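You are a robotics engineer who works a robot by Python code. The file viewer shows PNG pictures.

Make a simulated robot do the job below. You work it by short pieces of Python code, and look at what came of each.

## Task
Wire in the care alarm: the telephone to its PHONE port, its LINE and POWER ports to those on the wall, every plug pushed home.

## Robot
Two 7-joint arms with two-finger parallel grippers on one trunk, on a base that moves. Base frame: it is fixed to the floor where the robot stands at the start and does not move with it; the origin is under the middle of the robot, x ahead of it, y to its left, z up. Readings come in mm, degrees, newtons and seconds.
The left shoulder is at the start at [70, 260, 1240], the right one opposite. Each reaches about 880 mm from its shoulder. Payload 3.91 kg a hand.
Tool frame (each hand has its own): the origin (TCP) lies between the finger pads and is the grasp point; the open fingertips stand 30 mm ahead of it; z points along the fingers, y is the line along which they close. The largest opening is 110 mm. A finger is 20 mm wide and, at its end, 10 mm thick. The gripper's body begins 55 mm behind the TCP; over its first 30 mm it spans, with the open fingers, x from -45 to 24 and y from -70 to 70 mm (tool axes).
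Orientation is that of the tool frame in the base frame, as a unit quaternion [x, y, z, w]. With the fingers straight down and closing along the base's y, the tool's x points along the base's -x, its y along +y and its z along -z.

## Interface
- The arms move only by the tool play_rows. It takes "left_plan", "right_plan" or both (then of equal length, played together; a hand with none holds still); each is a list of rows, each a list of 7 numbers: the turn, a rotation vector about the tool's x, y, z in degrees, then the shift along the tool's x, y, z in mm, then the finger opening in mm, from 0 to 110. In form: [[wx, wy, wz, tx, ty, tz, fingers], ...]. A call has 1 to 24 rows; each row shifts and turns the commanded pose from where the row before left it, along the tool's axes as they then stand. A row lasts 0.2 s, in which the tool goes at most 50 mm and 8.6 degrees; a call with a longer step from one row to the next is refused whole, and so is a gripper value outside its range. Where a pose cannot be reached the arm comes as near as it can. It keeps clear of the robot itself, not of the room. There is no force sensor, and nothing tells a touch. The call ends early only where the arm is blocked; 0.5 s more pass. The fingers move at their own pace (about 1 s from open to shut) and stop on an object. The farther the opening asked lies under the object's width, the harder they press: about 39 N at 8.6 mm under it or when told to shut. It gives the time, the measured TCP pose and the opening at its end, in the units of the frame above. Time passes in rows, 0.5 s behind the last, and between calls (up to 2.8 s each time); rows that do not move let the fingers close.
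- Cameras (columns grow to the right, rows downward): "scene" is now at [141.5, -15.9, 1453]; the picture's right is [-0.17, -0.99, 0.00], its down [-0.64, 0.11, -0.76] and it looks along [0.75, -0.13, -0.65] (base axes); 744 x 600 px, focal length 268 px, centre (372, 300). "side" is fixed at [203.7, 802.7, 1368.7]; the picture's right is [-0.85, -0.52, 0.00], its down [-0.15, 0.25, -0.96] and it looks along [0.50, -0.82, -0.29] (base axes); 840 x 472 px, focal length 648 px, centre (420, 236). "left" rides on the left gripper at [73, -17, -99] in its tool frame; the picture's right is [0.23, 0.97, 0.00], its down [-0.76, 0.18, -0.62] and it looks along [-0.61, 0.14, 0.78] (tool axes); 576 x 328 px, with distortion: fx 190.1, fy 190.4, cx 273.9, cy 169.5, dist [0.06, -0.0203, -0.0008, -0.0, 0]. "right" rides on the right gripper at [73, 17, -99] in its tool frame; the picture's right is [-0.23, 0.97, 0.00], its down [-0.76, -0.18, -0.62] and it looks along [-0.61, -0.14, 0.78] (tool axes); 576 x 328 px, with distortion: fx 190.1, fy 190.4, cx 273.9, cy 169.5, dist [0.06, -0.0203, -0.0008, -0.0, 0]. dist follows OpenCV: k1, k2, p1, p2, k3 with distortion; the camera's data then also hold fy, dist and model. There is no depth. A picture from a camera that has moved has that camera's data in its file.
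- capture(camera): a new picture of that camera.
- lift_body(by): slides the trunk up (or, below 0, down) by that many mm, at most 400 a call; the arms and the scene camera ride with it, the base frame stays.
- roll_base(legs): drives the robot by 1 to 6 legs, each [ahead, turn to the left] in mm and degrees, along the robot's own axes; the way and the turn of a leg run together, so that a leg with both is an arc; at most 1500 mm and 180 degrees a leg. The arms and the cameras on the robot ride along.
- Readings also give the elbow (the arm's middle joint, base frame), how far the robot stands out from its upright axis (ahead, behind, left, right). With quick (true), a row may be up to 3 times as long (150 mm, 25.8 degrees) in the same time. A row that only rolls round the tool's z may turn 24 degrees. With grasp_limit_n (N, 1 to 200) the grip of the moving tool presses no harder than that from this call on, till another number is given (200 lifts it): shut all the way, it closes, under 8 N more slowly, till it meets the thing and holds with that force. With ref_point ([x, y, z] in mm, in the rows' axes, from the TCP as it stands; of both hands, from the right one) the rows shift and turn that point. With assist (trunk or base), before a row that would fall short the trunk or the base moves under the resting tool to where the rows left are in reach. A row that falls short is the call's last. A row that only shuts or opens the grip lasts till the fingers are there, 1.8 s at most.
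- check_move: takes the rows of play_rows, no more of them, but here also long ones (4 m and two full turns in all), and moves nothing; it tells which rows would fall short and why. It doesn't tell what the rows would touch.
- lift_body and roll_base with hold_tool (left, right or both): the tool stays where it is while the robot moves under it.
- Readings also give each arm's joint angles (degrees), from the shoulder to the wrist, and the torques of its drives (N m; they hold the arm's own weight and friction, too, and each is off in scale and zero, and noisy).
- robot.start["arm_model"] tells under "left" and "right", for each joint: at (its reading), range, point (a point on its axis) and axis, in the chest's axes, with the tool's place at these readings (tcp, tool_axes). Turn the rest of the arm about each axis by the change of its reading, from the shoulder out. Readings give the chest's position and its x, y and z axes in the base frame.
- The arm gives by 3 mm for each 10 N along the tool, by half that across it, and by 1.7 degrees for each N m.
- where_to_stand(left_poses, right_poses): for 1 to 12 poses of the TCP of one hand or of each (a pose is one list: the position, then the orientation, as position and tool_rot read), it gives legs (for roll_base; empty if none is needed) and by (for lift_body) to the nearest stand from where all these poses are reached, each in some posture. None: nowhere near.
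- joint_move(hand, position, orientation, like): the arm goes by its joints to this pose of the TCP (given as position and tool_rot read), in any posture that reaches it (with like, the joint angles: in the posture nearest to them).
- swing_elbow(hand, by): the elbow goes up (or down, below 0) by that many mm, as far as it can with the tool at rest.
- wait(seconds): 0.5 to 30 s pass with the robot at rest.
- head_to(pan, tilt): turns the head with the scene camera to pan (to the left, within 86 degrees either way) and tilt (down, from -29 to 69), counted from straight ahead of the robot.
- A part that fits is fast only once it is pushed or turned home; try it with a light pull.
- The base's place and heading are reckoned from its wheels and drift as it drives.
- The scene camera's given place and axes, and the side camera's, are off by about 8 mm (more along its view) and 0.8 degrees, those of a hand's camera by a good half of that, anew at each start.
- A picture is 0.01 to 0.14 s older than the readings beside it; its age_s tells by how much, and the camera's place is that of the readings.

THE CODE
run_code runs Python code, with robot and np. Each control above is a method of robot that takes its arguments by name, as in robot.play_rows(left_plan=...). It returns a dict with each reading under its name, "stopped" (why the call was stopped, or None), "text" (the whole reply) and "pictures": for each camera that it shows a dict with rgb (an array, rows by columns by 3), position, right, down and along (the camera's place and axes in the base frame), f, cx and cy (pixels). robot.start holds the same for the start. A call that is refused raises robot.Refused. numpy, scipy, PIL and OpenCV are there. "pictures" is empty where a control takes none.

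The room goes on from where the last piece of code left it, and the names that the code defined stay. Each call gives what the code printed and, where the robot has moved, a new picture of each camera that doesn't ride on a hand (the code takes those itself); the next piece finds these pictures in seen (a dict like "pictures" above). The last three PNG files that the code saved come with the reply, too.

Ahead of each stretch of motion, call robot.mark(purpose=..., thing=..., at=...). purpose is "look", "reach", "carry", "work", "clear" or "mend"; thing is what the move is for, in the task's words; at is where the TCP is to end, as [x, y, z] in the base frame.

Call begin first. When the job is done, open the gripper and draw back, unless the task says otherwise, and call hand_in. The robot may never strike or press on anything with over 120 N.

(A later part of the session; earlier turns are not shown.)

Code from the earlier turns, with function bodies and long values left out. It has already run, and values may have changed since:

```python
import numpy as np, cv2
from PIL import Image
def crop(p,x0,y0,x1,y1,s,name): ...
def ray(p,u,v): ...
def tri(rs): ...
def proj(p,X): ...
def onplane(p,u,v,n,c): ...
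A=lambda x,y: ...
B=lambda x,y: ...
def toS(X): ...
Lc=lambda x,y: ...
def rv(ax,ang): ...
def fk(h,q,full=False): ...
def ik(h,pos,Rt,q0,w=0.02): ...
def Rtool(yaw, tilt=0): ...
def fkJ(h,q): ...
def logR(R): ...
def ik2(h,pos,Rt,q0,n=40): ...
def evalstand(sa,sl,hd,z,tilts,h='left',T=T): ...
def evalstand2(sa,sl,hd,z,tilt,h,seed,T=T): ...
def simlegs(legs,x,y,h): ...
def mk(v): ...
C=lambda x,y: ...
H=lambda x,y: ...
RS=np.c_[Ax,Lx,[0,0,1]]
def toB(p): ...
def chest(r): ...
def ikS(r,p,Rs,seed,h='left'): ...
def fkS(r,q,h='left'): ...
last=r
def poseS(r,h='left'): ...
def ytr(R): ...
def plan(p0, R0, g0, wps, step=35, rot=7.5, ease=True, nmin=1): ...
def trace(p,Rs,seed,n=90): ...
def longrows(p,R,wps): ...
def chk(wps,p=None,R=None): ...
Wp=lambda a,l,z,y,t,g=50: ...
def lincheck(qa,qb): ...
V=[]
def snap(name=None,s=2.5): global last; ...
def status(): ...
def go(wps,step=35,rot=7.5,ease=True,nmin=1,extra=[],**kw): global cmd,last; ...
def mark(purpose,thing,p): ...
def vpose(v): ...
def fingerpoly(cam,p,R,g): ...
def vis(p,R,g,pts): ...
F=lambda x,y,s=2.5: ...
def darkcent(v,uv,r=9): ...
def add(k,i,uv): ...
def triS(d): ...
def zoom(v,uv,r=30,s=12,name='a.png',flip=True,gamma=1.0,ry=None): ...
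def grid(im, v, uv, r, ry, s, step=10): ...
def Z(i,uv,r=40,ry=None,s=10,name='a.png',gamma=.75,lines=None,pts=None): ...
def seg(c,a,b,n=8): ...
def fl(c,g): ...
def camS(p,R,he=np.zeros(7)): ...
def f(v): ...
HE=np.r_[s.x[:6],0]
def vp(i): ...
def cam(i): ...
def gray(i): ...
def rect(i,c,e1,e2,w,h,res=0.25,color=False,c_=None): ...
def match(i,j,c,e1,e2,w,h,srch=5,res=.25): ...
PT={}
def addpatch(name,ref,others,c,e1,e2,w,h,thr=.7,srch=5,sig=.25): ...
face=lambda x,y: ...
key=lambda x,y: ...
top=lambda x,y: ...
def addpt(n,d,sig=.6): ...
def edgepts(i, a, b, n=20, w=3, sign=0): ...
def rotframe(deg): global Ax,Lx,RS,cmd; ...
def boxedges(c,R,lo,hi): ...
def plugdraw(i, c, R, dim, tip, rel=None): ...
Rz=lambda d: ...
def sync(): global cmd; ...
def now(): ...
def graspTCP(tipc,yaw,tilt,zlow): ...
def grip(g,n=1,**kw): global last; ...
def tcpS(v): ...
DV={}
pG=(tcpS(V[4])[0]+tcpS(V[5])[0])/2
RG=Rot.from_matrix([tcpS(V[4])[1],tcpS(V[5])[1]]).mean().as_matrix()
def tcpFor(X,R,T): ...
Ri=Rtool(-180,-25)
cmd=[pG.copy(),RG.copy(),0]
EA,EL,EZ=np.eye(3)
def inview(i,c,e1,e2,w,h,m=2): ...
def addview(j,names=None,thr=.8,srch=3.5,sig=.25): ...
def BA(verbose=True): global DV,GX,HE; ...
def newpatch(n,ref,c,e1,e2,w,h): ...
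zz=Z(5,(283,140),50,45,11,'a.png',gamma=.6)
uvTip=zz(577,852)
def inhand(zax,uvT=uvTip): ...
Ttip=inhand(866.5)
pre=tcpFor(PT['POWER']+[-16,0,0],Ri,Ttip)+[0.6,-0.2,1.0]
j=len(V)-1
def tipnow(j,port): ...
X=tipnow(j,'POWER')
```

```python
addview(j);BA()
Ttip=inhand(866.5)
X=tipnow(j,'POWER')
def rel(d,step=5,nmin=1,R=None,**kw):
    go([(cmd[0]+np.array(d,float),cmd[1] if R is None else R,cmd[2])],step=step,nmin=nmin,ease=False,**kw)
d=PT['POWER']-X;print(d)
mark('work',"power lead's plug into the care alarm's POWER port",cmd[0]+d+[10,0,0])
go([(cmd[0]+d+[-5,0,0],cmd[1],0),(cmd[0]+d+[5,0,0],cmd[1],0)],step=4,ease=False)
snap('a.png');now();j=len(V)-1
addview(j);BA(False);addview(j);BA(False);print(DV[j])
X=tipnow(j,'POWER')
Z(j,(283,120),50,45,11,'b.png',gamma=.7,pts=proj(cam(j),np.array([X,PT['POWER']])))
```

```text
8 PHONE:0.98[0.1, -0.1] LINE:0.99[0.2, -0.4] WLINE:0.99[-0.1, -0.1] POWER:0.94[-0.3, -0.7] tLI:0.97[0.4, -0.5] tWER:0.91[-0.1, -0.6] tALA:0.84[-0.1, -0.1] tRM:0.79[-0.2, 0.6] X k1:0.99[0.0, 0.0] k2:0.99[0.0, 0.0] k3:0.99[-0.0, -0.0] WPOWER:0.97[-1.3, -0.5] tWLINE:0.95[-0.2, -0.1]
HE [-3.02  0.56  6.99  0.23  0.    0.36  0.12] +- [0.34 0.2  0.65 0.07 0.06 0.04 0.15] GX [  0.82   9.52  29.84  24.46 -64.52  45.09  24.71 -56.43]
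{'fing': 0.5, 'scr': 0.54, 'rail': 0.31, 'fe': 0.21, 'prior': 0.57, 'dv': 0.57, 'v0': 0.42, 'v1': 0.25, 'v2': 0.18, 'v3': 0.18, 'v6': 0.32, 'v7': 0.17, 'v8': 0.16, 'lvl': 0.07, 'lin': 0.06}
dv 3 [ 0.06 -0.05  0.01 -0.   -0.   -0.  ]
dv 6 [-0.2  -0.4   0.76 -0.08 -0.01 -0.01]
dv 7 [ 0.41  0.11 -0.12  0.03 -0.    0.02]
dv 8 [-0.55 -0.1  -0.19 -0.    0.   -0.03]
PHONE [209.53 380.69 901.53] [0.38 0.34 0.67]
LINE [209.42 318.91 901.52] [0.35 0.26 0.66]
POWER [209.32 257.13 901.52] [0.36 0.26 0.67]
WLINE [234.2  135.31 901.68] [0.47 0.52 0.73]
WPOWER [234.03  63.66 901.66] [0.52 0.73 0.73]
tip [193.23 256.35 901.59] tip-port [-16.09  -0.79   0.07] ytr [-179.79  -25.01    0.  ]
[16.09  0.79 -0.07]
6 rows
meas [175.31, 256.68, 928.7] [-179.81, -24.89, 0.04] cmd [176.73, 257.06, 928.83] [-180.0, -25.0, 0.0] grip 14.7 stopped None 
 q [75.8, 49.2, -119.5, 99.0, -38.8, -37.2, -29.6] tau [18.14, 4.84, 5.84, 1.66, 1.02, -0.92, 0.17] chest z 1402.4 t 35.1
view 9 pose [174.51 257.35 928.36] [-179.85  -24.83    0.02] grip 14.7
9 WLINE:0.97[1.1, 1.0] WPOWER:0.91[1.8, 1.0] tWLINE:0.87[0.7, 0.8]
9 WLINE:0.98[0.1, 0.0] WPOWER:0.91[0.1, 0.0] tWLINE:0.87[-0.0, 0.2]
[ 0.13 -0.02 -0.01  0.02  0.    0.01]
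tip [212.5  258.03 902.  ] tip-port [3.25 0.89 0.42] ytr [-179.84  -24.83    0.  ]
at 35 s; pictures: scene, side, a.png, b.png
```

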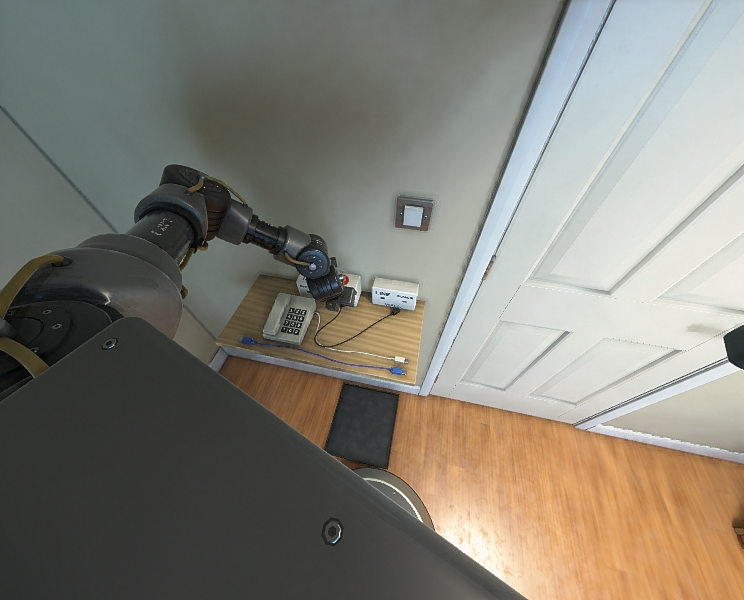

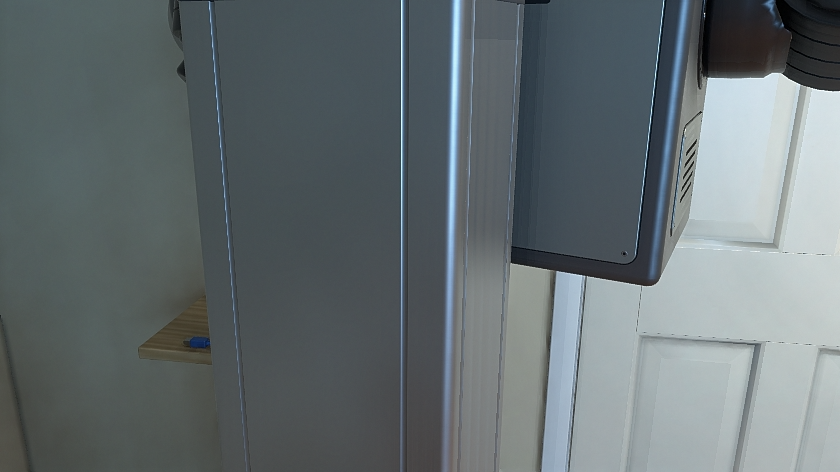

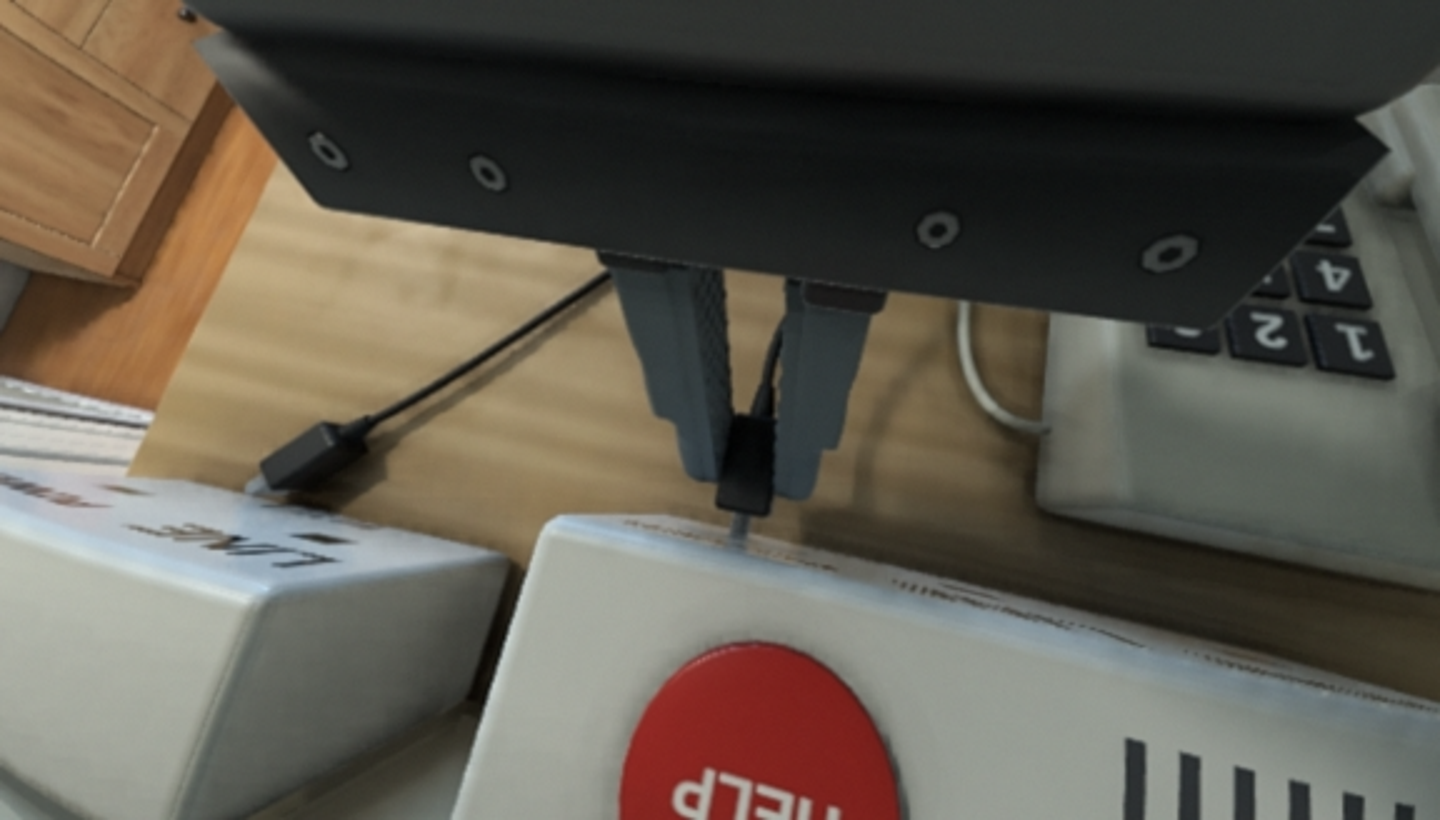

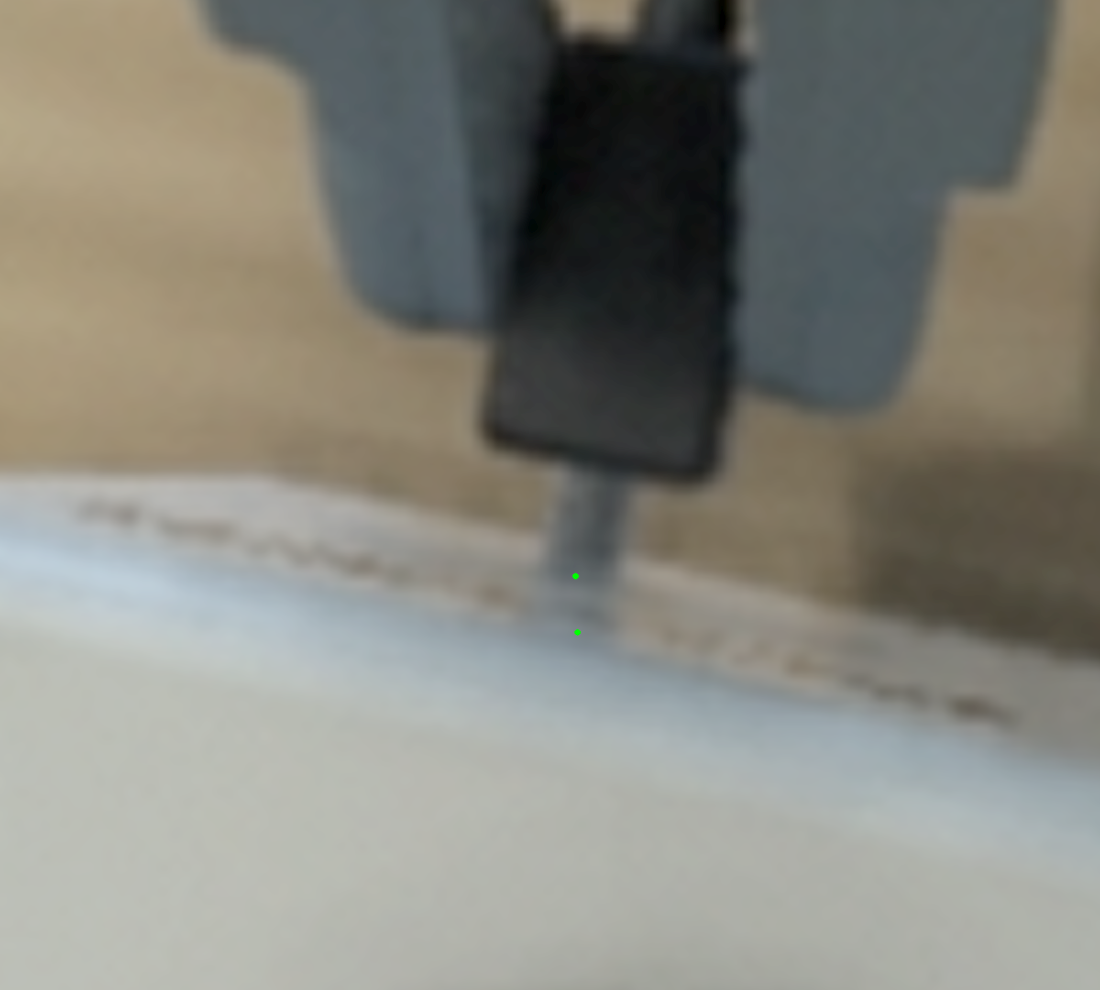

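```python
def force(r1,r0):
    q=np.array(r1['left_joint angles']);c,Rc=chest(r1);pos,Rt,J,pp=fkJ('left',q)
    Jv=J[:3]*180/np.pi/1000;ax=J[3:]/4;X=Rt@Ttip/1000
    Jt=Jv+np.cross(ax.T,X).T;dt=np.array(r1['left_joint torques'])-np.array(r0['left_joint torques'])
    w=1/np.array([1,1,.7,.7,.2,.2,.1]);Fh=np.linalg.lstsq(Jt.T*w[:,None],dt*w,rcond=None)[0]
    return RS.T@Rc@Fh
r9=last;r8=dict(last);r8['left_joint torques']=[15.86, 4.78, 5.11, 3.5, 0.78, -0.42, 0.12]
print('F',force(r9,r8))
rel([7.5,-0.3,0],step=2.5)
print('F',force(last,r8))
snap('a.png');now();j=len(V)-1
newpatch('grE',6,[225.2,327,941.6],-EL,-EA,8,4);newpatch('btnF',6,[224,274.5,943.5],-EL,-EA,16,6)
for jj in(2,7,8,9): addview(jj,['grE','btnF'] if jj>2 else ['grE'])
addview(j);BA(False);addview(j);BA(False);print(DV[j])
tipnow(9,'POWER');X=tipnow(j,'POWER')
Z(j,(283,120),50,45,11,'b.png',gamma=.7,pts=proj(cam(j),np.array([X,PT['POWER']])))
```

```text
F [ 3.66  0.38 -0.49]
4 rows
meas [179.38, 257.3, 929.0] [-179.9, -24.47, 0.03] cmd [184.23, 256.76, 928.83] [-180.0, -25.0, 0.0] grip 14.7 stopped None 
 q [75.9, 49.0, -119.3, 97.8, -38.8, -35.9, -30.2] tau [20.21, 5.36, 7.63, -0.23, 1.42, -1.67, 0.1] chest z 1402.4 t 36.4
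F [7.84 0.62 0.13]
view 10 pose [179.82 257.25 928.67] [-179.91  -24.48    0.01] grip 14.7
2 grE:0.99[0.2, -0.1]
7 btnF:0.99[0.2, 0.5]
8
9 grE:0.97[-0.8, -0.1] btnF:0.99[-0.2, 0.0]
10 WLINE:0.95[2.7, 2.1] tWLINE:0.79[1.7, 1.6] X grFR:0.96[-0.7, 0.3] grE:0.97[-0.7, 0.3] btnF:0.99[0.0, 0.3]
10 WLINE:0.95[0.6, 0.3] tWLINE:0.79[-0.3, 0.3] X grFR:0.96[-0.0, -0.0] grE:0.97[-0.0, -0.0] btnF:0.99[0.1, 0.3]
[ 0.29 -0.08 -0.37  0.01  0.01  0.01]
tip [212.39 257.71 901.86] tip-port [3.26 0.48 0.06] ytr [-179.83  -24.83    0.01]
tip [217.81 257.84 901.72] tip-port [ 8.69  0.6  -0.08] ytr [-179.9   -24.47   -0.  ]
at 36 s; pictures: scene, side, a.png, b.png
```

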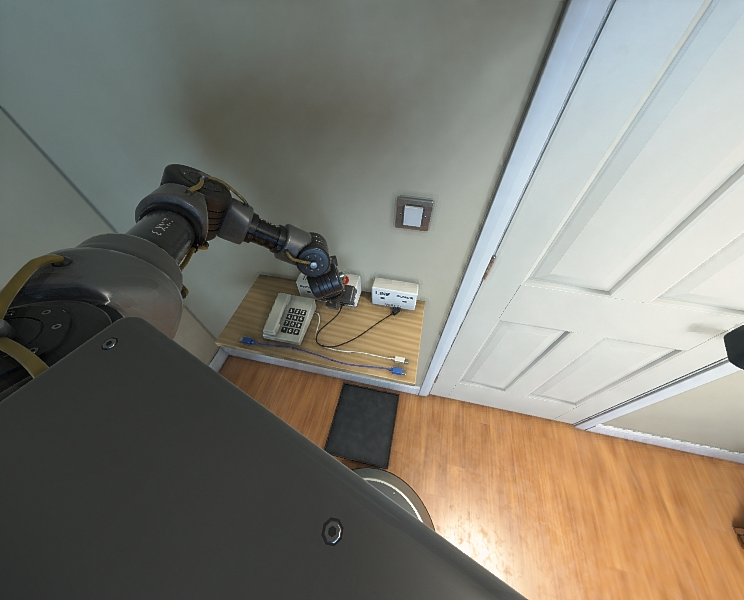

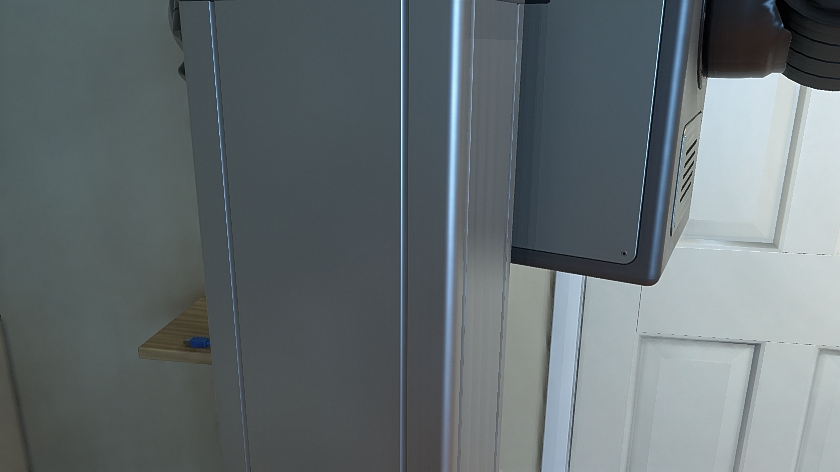

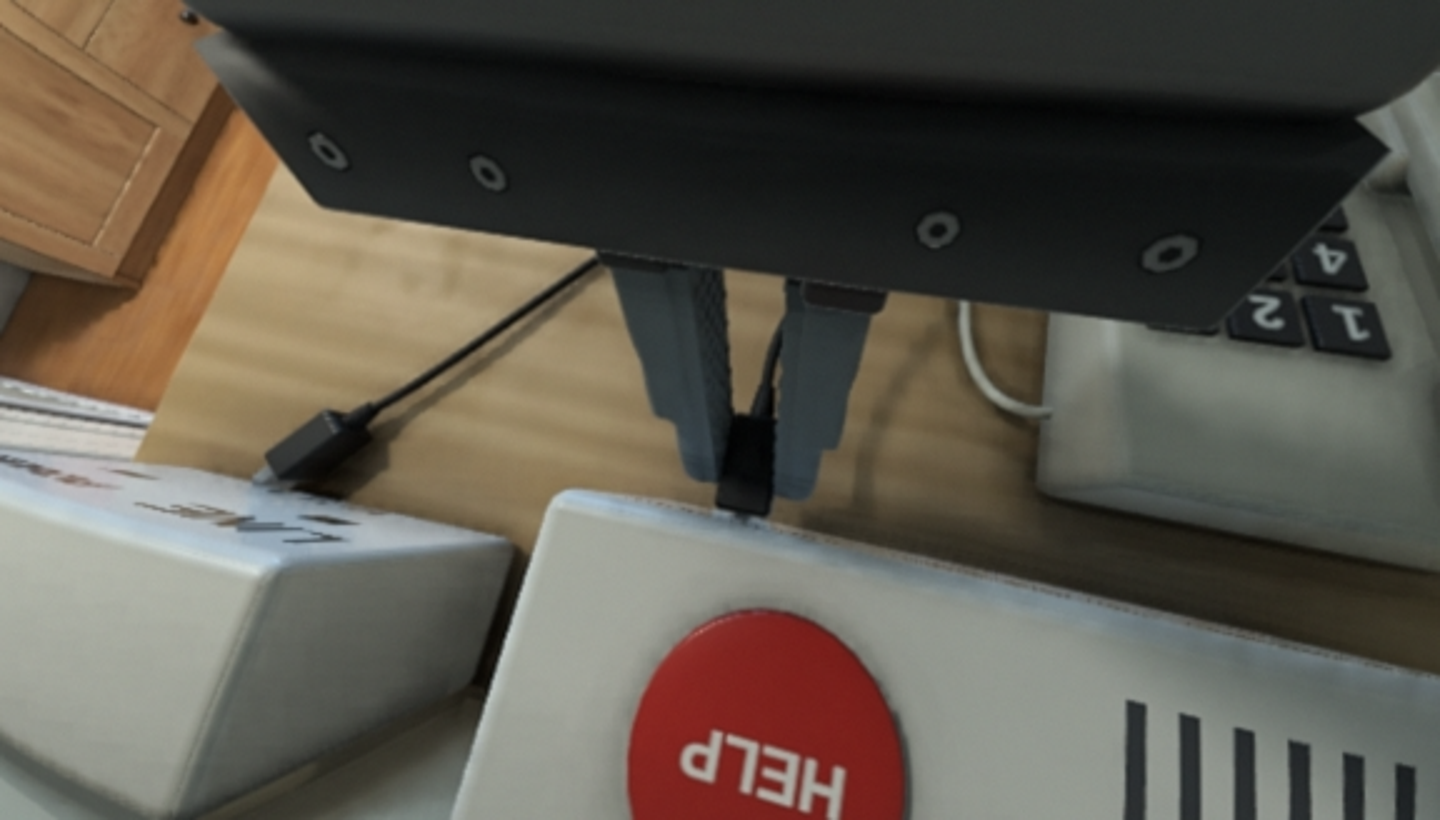

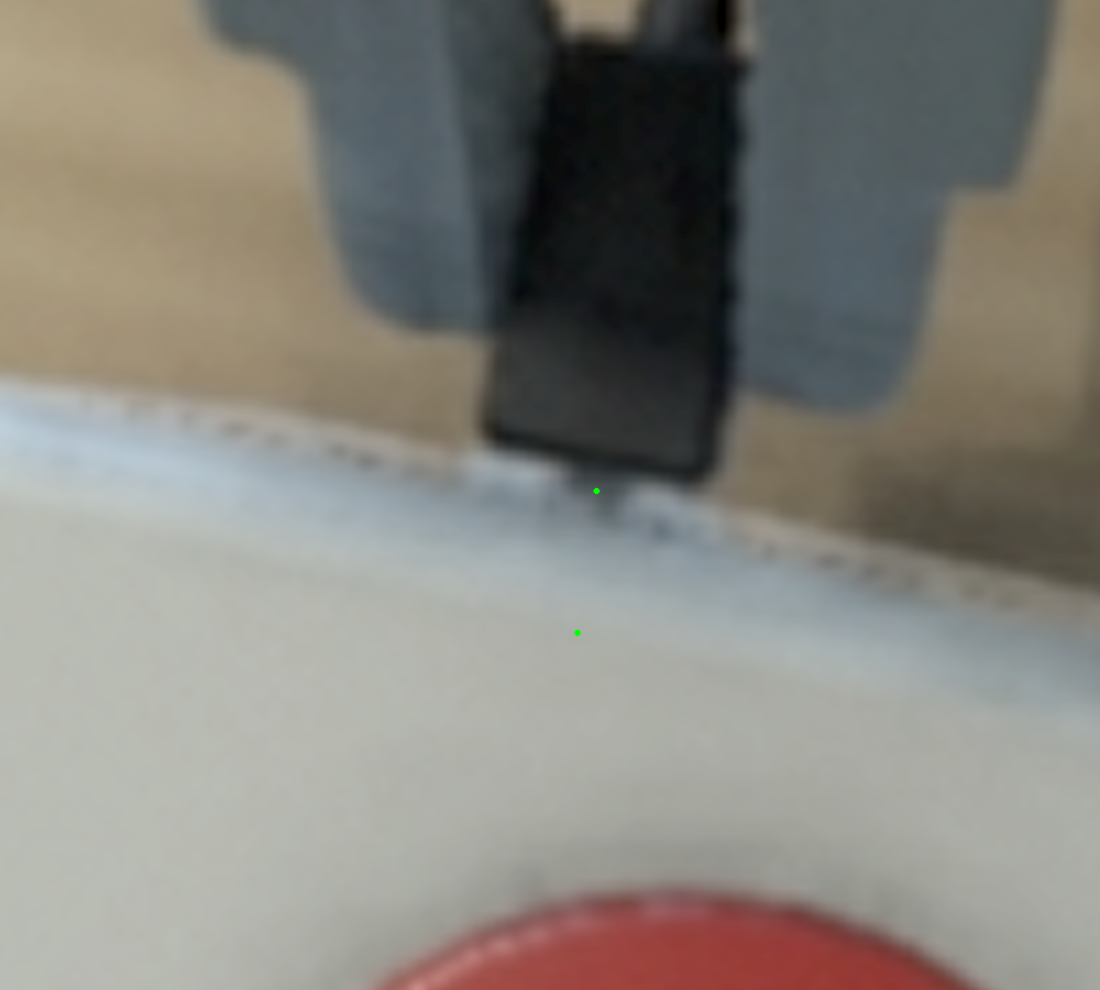

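```python
def look(port,names=None,name='b.png',uv=(283,120)):
    snap();j=len(V)-1
    addview(j,names,srch=4);BA(False);addview(j,names);BA(False)
    X=tipnow(j,port);Z(j,uv,50,45,11,name,gamma=.7,pts=proj(cam(j),np.array([X,PT[port]])));return X
rel([5,0,0],step=2.5)
print('F',force(last,r8))
X=look('POWER')
```

```text
2 rows
meas [181.38, 257.52, 928.5] [179.93, -24.13, -0.07] cmd [189.23, 256.76, 928.83] [-180.0, -25.0, 0.0] grip 14.7 stopped None 
 q [76.4, 48.3, -120.5, 96.6, -38.1, -34.7, -30.3] tau [23.66, 4.96, 8.83, -1.9, 2.18, -2.56, 0.07] chest z 1404.2 t 37.0
F [12.8   0.11  1.04]
11 WLINE:0.94[1.9, 2.5] tWLINE:0.75[1.1, 2.0] X grFR:0.95[-0.4, 0.4] grE:0.97[-0.3, 0.5] btnF:0.99[-0.2, 0.7]
11 WLINE:0.94[0.1, 0.1] tWLINE:0.75[-0.5, 0.1] X grFR:0.95[-0.1, -0.0] grE:0.97[-0.1, 0.0] btnF:0.99[0.1, 0.3]
tip [219.   257.88 901.69] tip-port [ 9.94  0.59 -0.17] ytr [179.96 -24.17  -0.06]
at 37 s; pictures: scene, side, b.png
```

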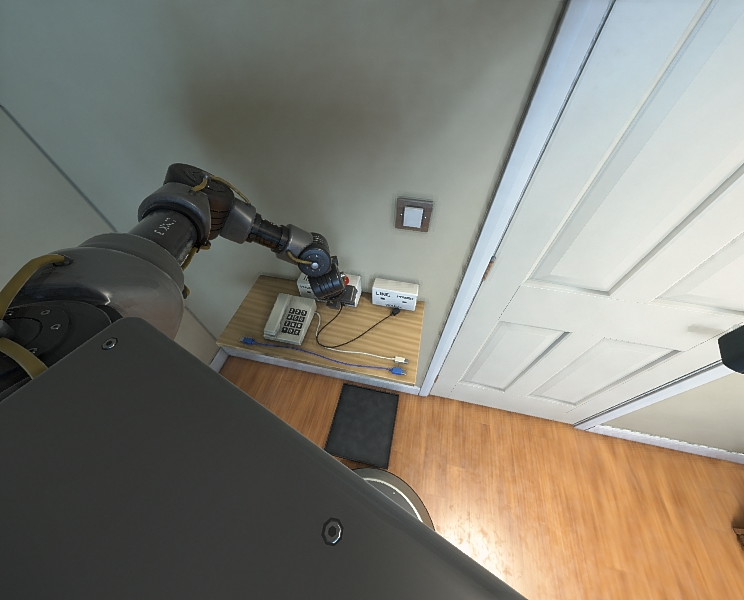

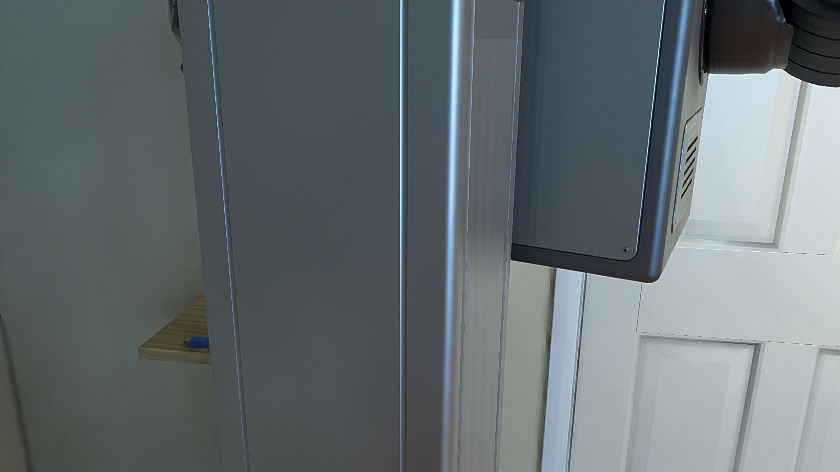

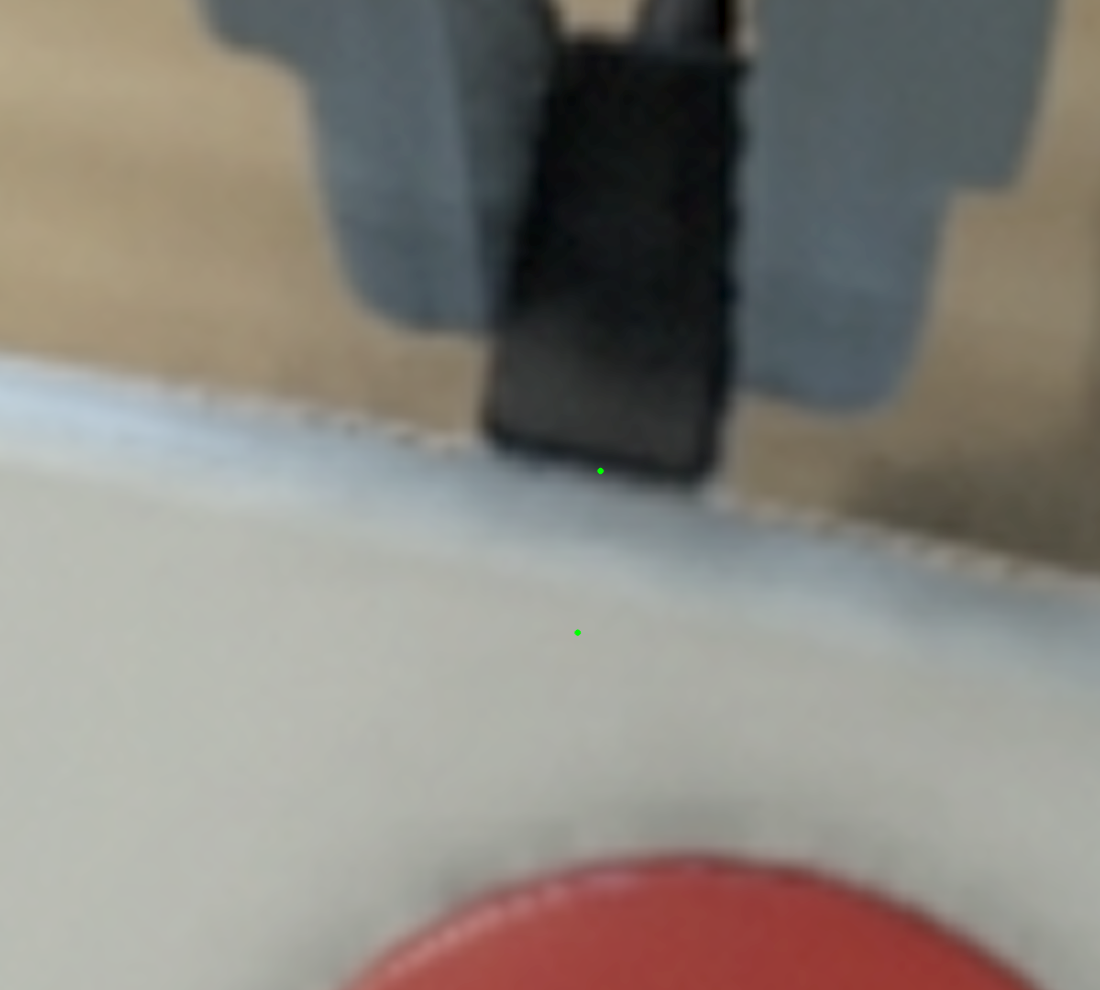

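```python
rel([3,0,0],step=3)
print('F',force(last,r8))
X=look('POWER',name='a.png')
rel([-13.3,0.3,0],step=4)
print('F',force(last,r8))
X=look('POWER')
```

```text
1 rows
meas [181.42, 257.61, 928.6] [179.76, -24.05, -0.04] cmd [192.23, 256.76, 928.83] [-180.0, -25.0, 0.0] grip 14.7 stopped None 
 q [76.3, 48.2, -120.4, 96.1, -38.0, -34.1, -30.7] tau [24.63, 6.3, 9.63, -4.66, 2.84, -3.42, 0.11] chest z 1404.8 t 37.4
F [20.64  0.38 -3.82]
12 WLINE:0.93[1.4, -0.0] tWLINE:0.72[0.7, 0.2] X grFR:0.94[0.1, -0.2] grE:0.97[0.2, -0.1] btnF:0.99[0.7, 0.2]
12 WLINE:0.93[0.5, 0.2] tWLINE:0.73[-0.2, 0.5] X grFR:0.94[-0.1, -0.0] grE:0.97[-0.0, -0.0] btnF:0.99[0.1, 0.2]
tip [219.04 257.83 901.69] tip-port [ 9.98  0.6  -0.19] ytr [179.79 -24.05  -0.12]
4 rows
meas [180.25, 256.77, 926.1] [-179.88, -25.22, 0.08] cmd [178.93, 257.06, 928.83] [-180.0, -25.0, 0.0] grip 14.7 stopped None 
 q [76.0, 48.9, -120.4, 98.0, -37.4, -36.9, -30.2] tau [15.14, 5.67, 3.9, 3.52, 0.24, -0.14, 0.07] chest z 1404.5 t 38.6
F [-1.8   1.3  -0.52]
13 WLINE:0.95[-1.1, -1.3] tWLINE:0.78[-1.2, -0.7] X grFR:0.96[0.8, -0.3] grE:0.97[0.9, -0.4] btnF:0.99[0.7, -0.1]
13 WLINE:0.95[-0.0, -0.1] tWLINE:0.79[-0.2, 0.2] X grFR:0.96[-0.1, -0.0] grE:0.97[-0.0, -0.0] btnF:0.99[0.0, 0.2]
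tip [219.11 257.69 901.86] tip-port [10.01  0.51  0.04] ytr [-179.8   -25.26    0.07]
at 39 s; pictures: scene, side, a.png, b.png
```

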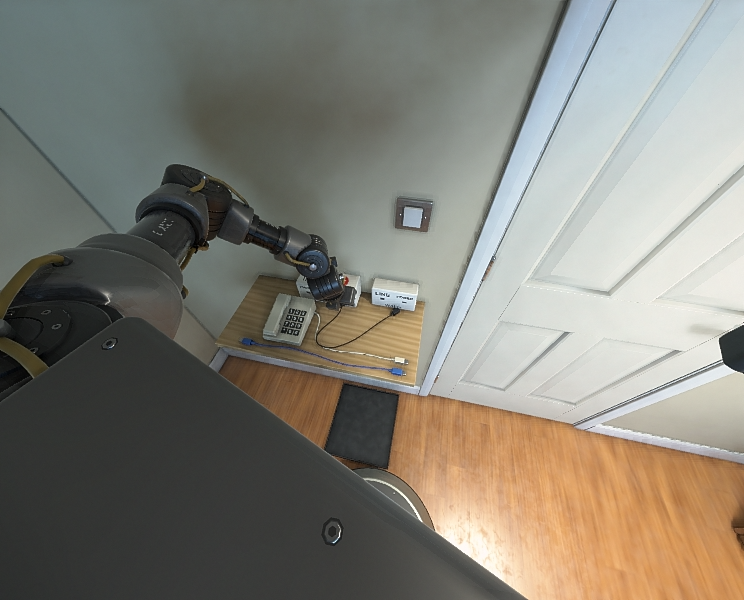

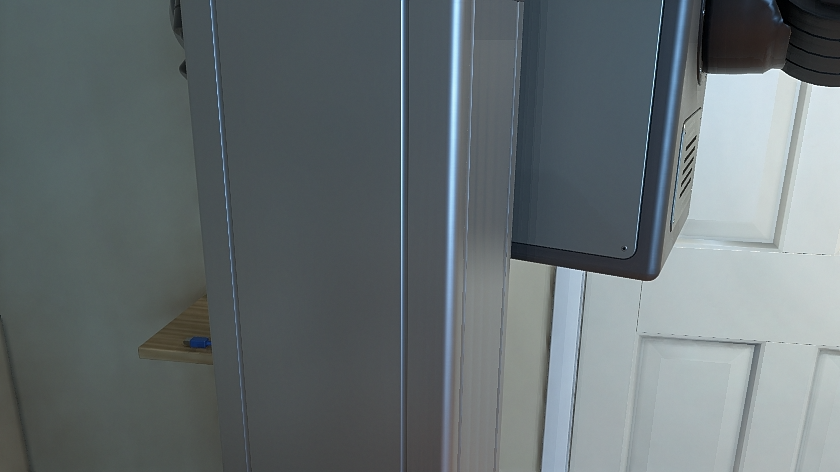

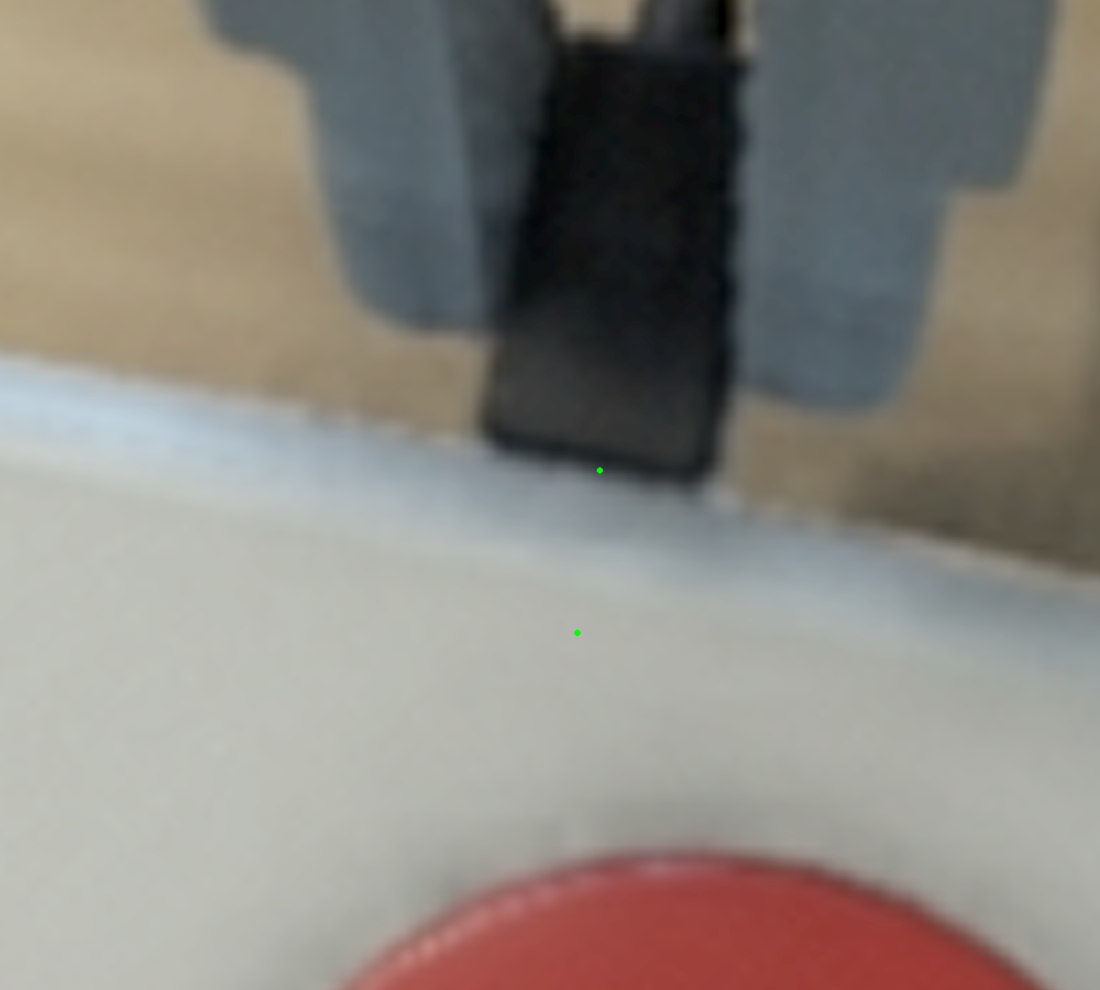

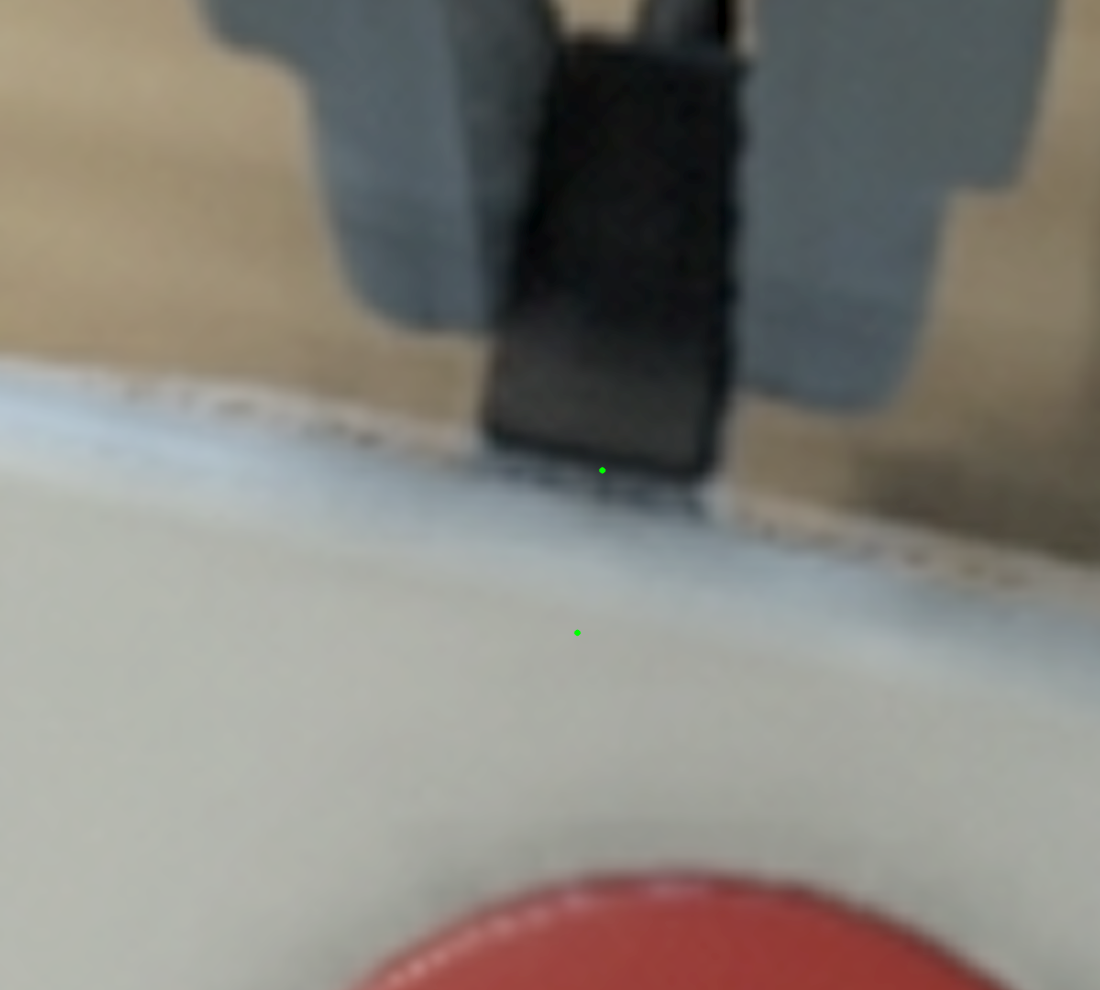

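```python
rel([-2,0,0],step=3)
print('F',force(last,r8))
X=look('POWER')
j=len(V)-1
Z(j,F(310,450),40,28,16,'a.png',gamma=.6)
crop(robot.capture(camera='scene')['pictures']['scene'],205,255,435,395,6,'c.png')
```

```text
1 rows
meas [180.06, 256.84, 926.0] [-179.65, -25.54, 0.2] cmd [176.93, 257.06, 928.83] [-180.0, -25.0, 0.0] grip 14.7 stopped None 
 q [75.9, 49.0, -120.4, 98.3, -37.1, -37.3, -30.3] tau [13.31, 5.65, 2.93, 4.7, -0.24, 0.5, 0.09] chest z 1405.0 t 39.2
F [-5.51  1.51 -0.63]
14 WLINE:0.95[-0.5, 1.2] tWLINE:0.79[-0.8, 1.4] X grFR:0.97[-0.0, 0.6] grE:0.97[-0.0, 0.5] btnF:0.99[-0.6, 0.7]
14 WLINE:0.95[-0.5, -0.4] tWLINE:0.79[-0.9, -0.2] X grFR:0.96[-0.1, 0.1] grE:0.97[-0.0, -0.0] btnF:0.99[-0.0, 0.2]
tip [219.06 257.83 901.7 ] tip-port [ 9.98  0.6  -0.1 ] ytr [-179.71  -25.5     0.17]
at 39 s; pictures: scene, side, b.png, a.png, c.png
```

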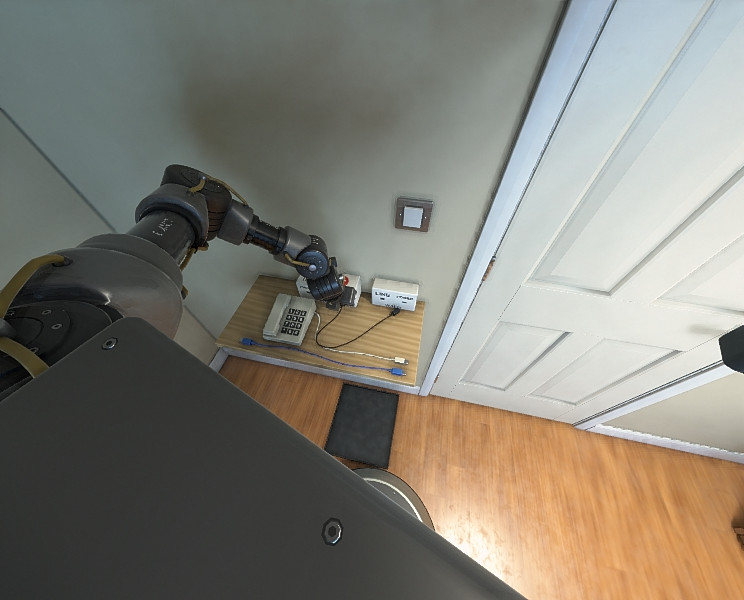

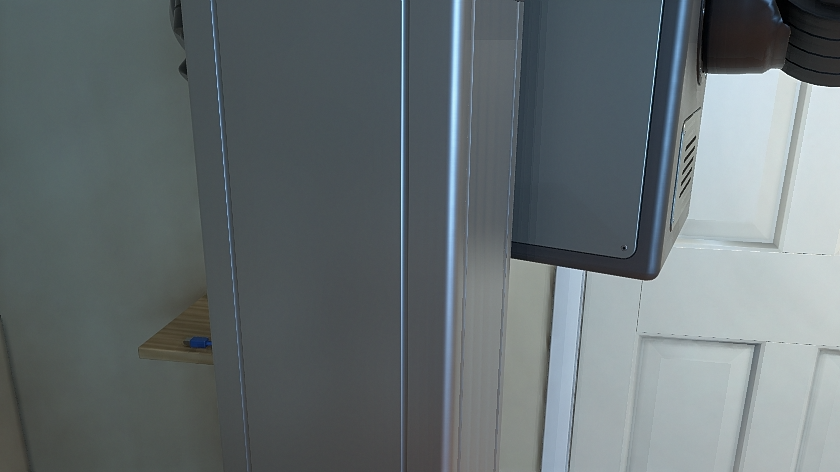

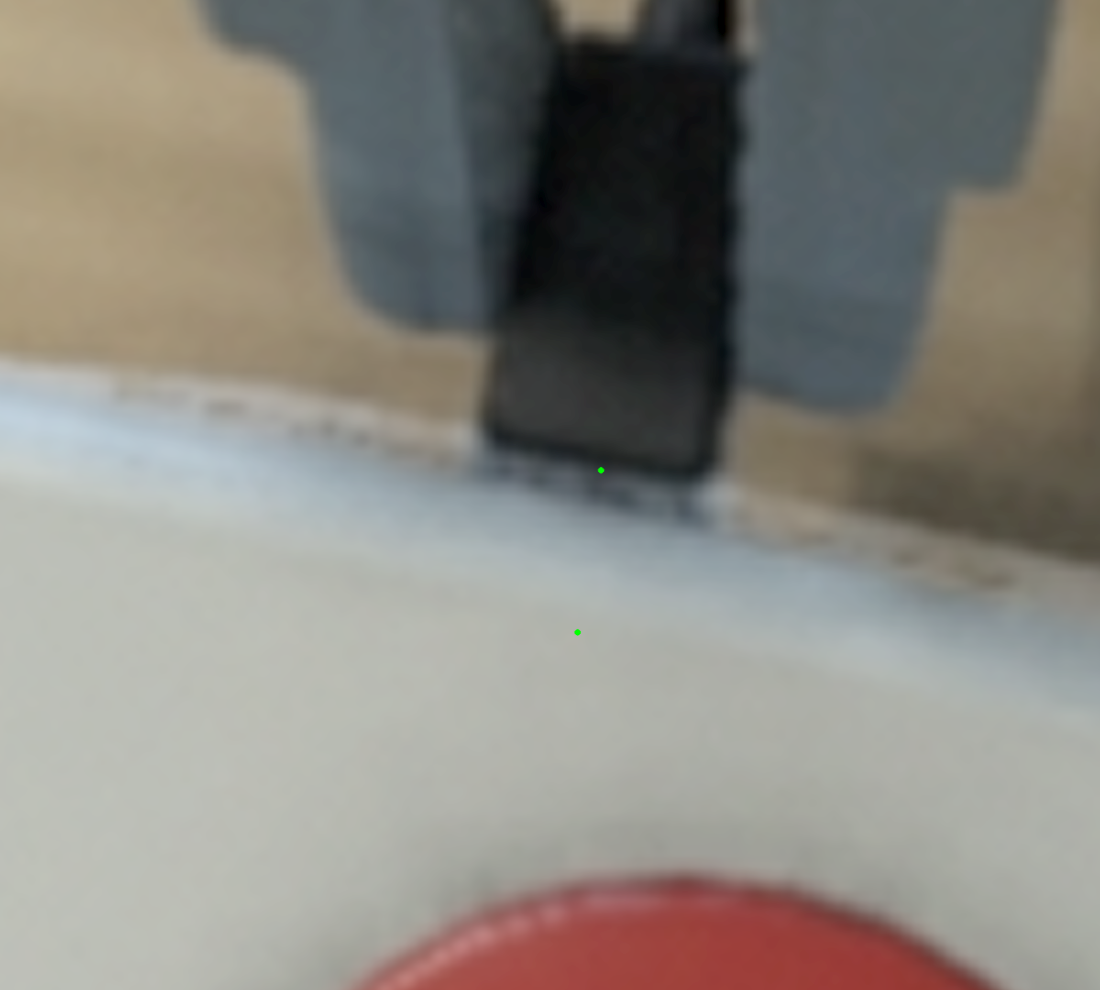

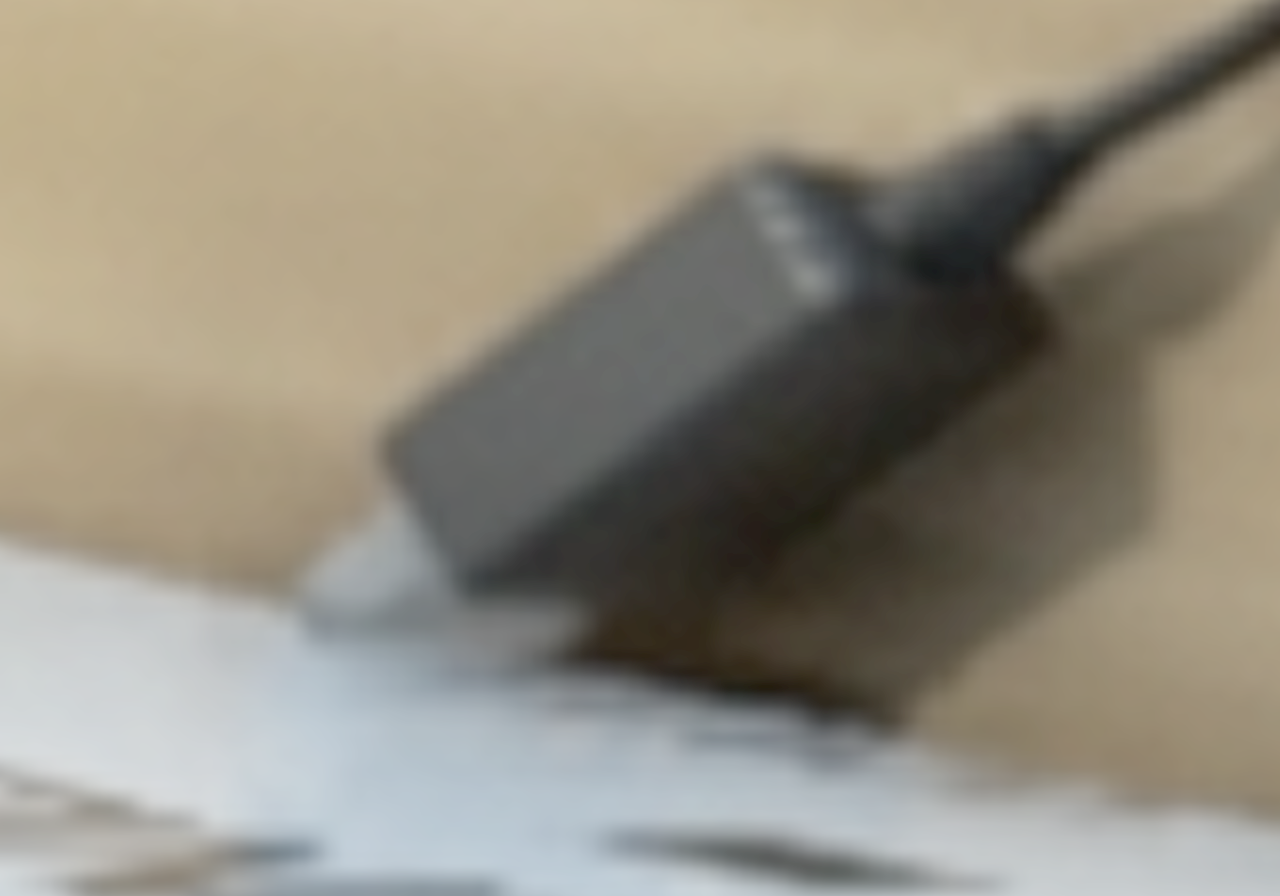

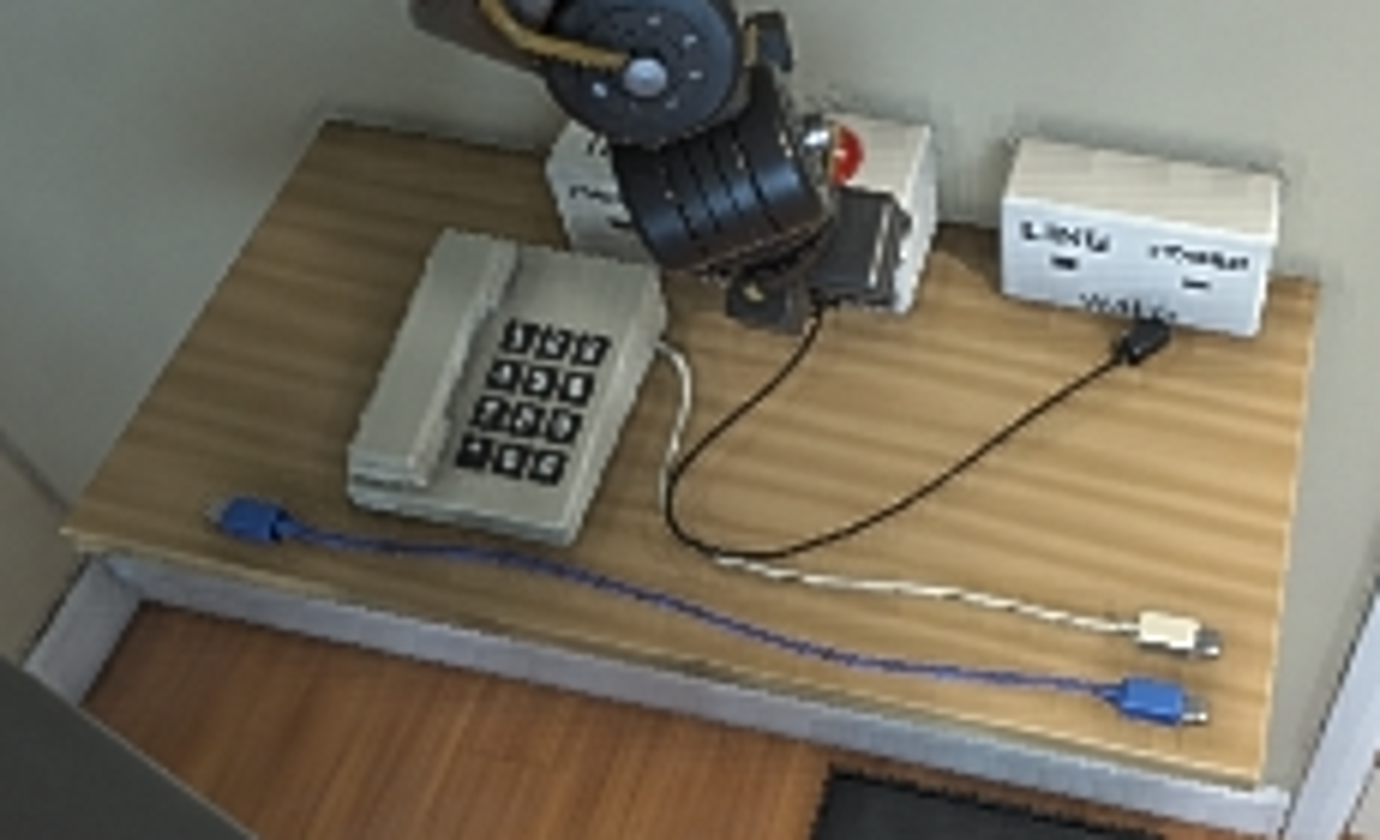

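```python
def tile(items,name,r=26,ry=18,s=12,cols=2,gamma=.6):
    ims=[]
    for i,uv in items:
        im=np.ascontiguousarray(zoom(V[i],uv,r,s,None,True,gamma,ry));cv2.putText(im,str(i),(5,25),0,.8,(255,255,0),2);ims.append(im)
    while len(ims)%cols: ims.append(np.zeros_like(ims[0]))
    Image.fromarray(np.vstack([np.hstack(ims[k:k+cols]) for k in range(0,len(ims),cols)])).save(name)
tile([(1,F(873,531)),(6,F(465,527)),(7,F(392,530)),(8,F(308,492)),(9,F(310,458)),(14,F(312,447))],'a.png',r=30,ry=18,s=11)
```

```text
at 39 s; pictures: a.png
```

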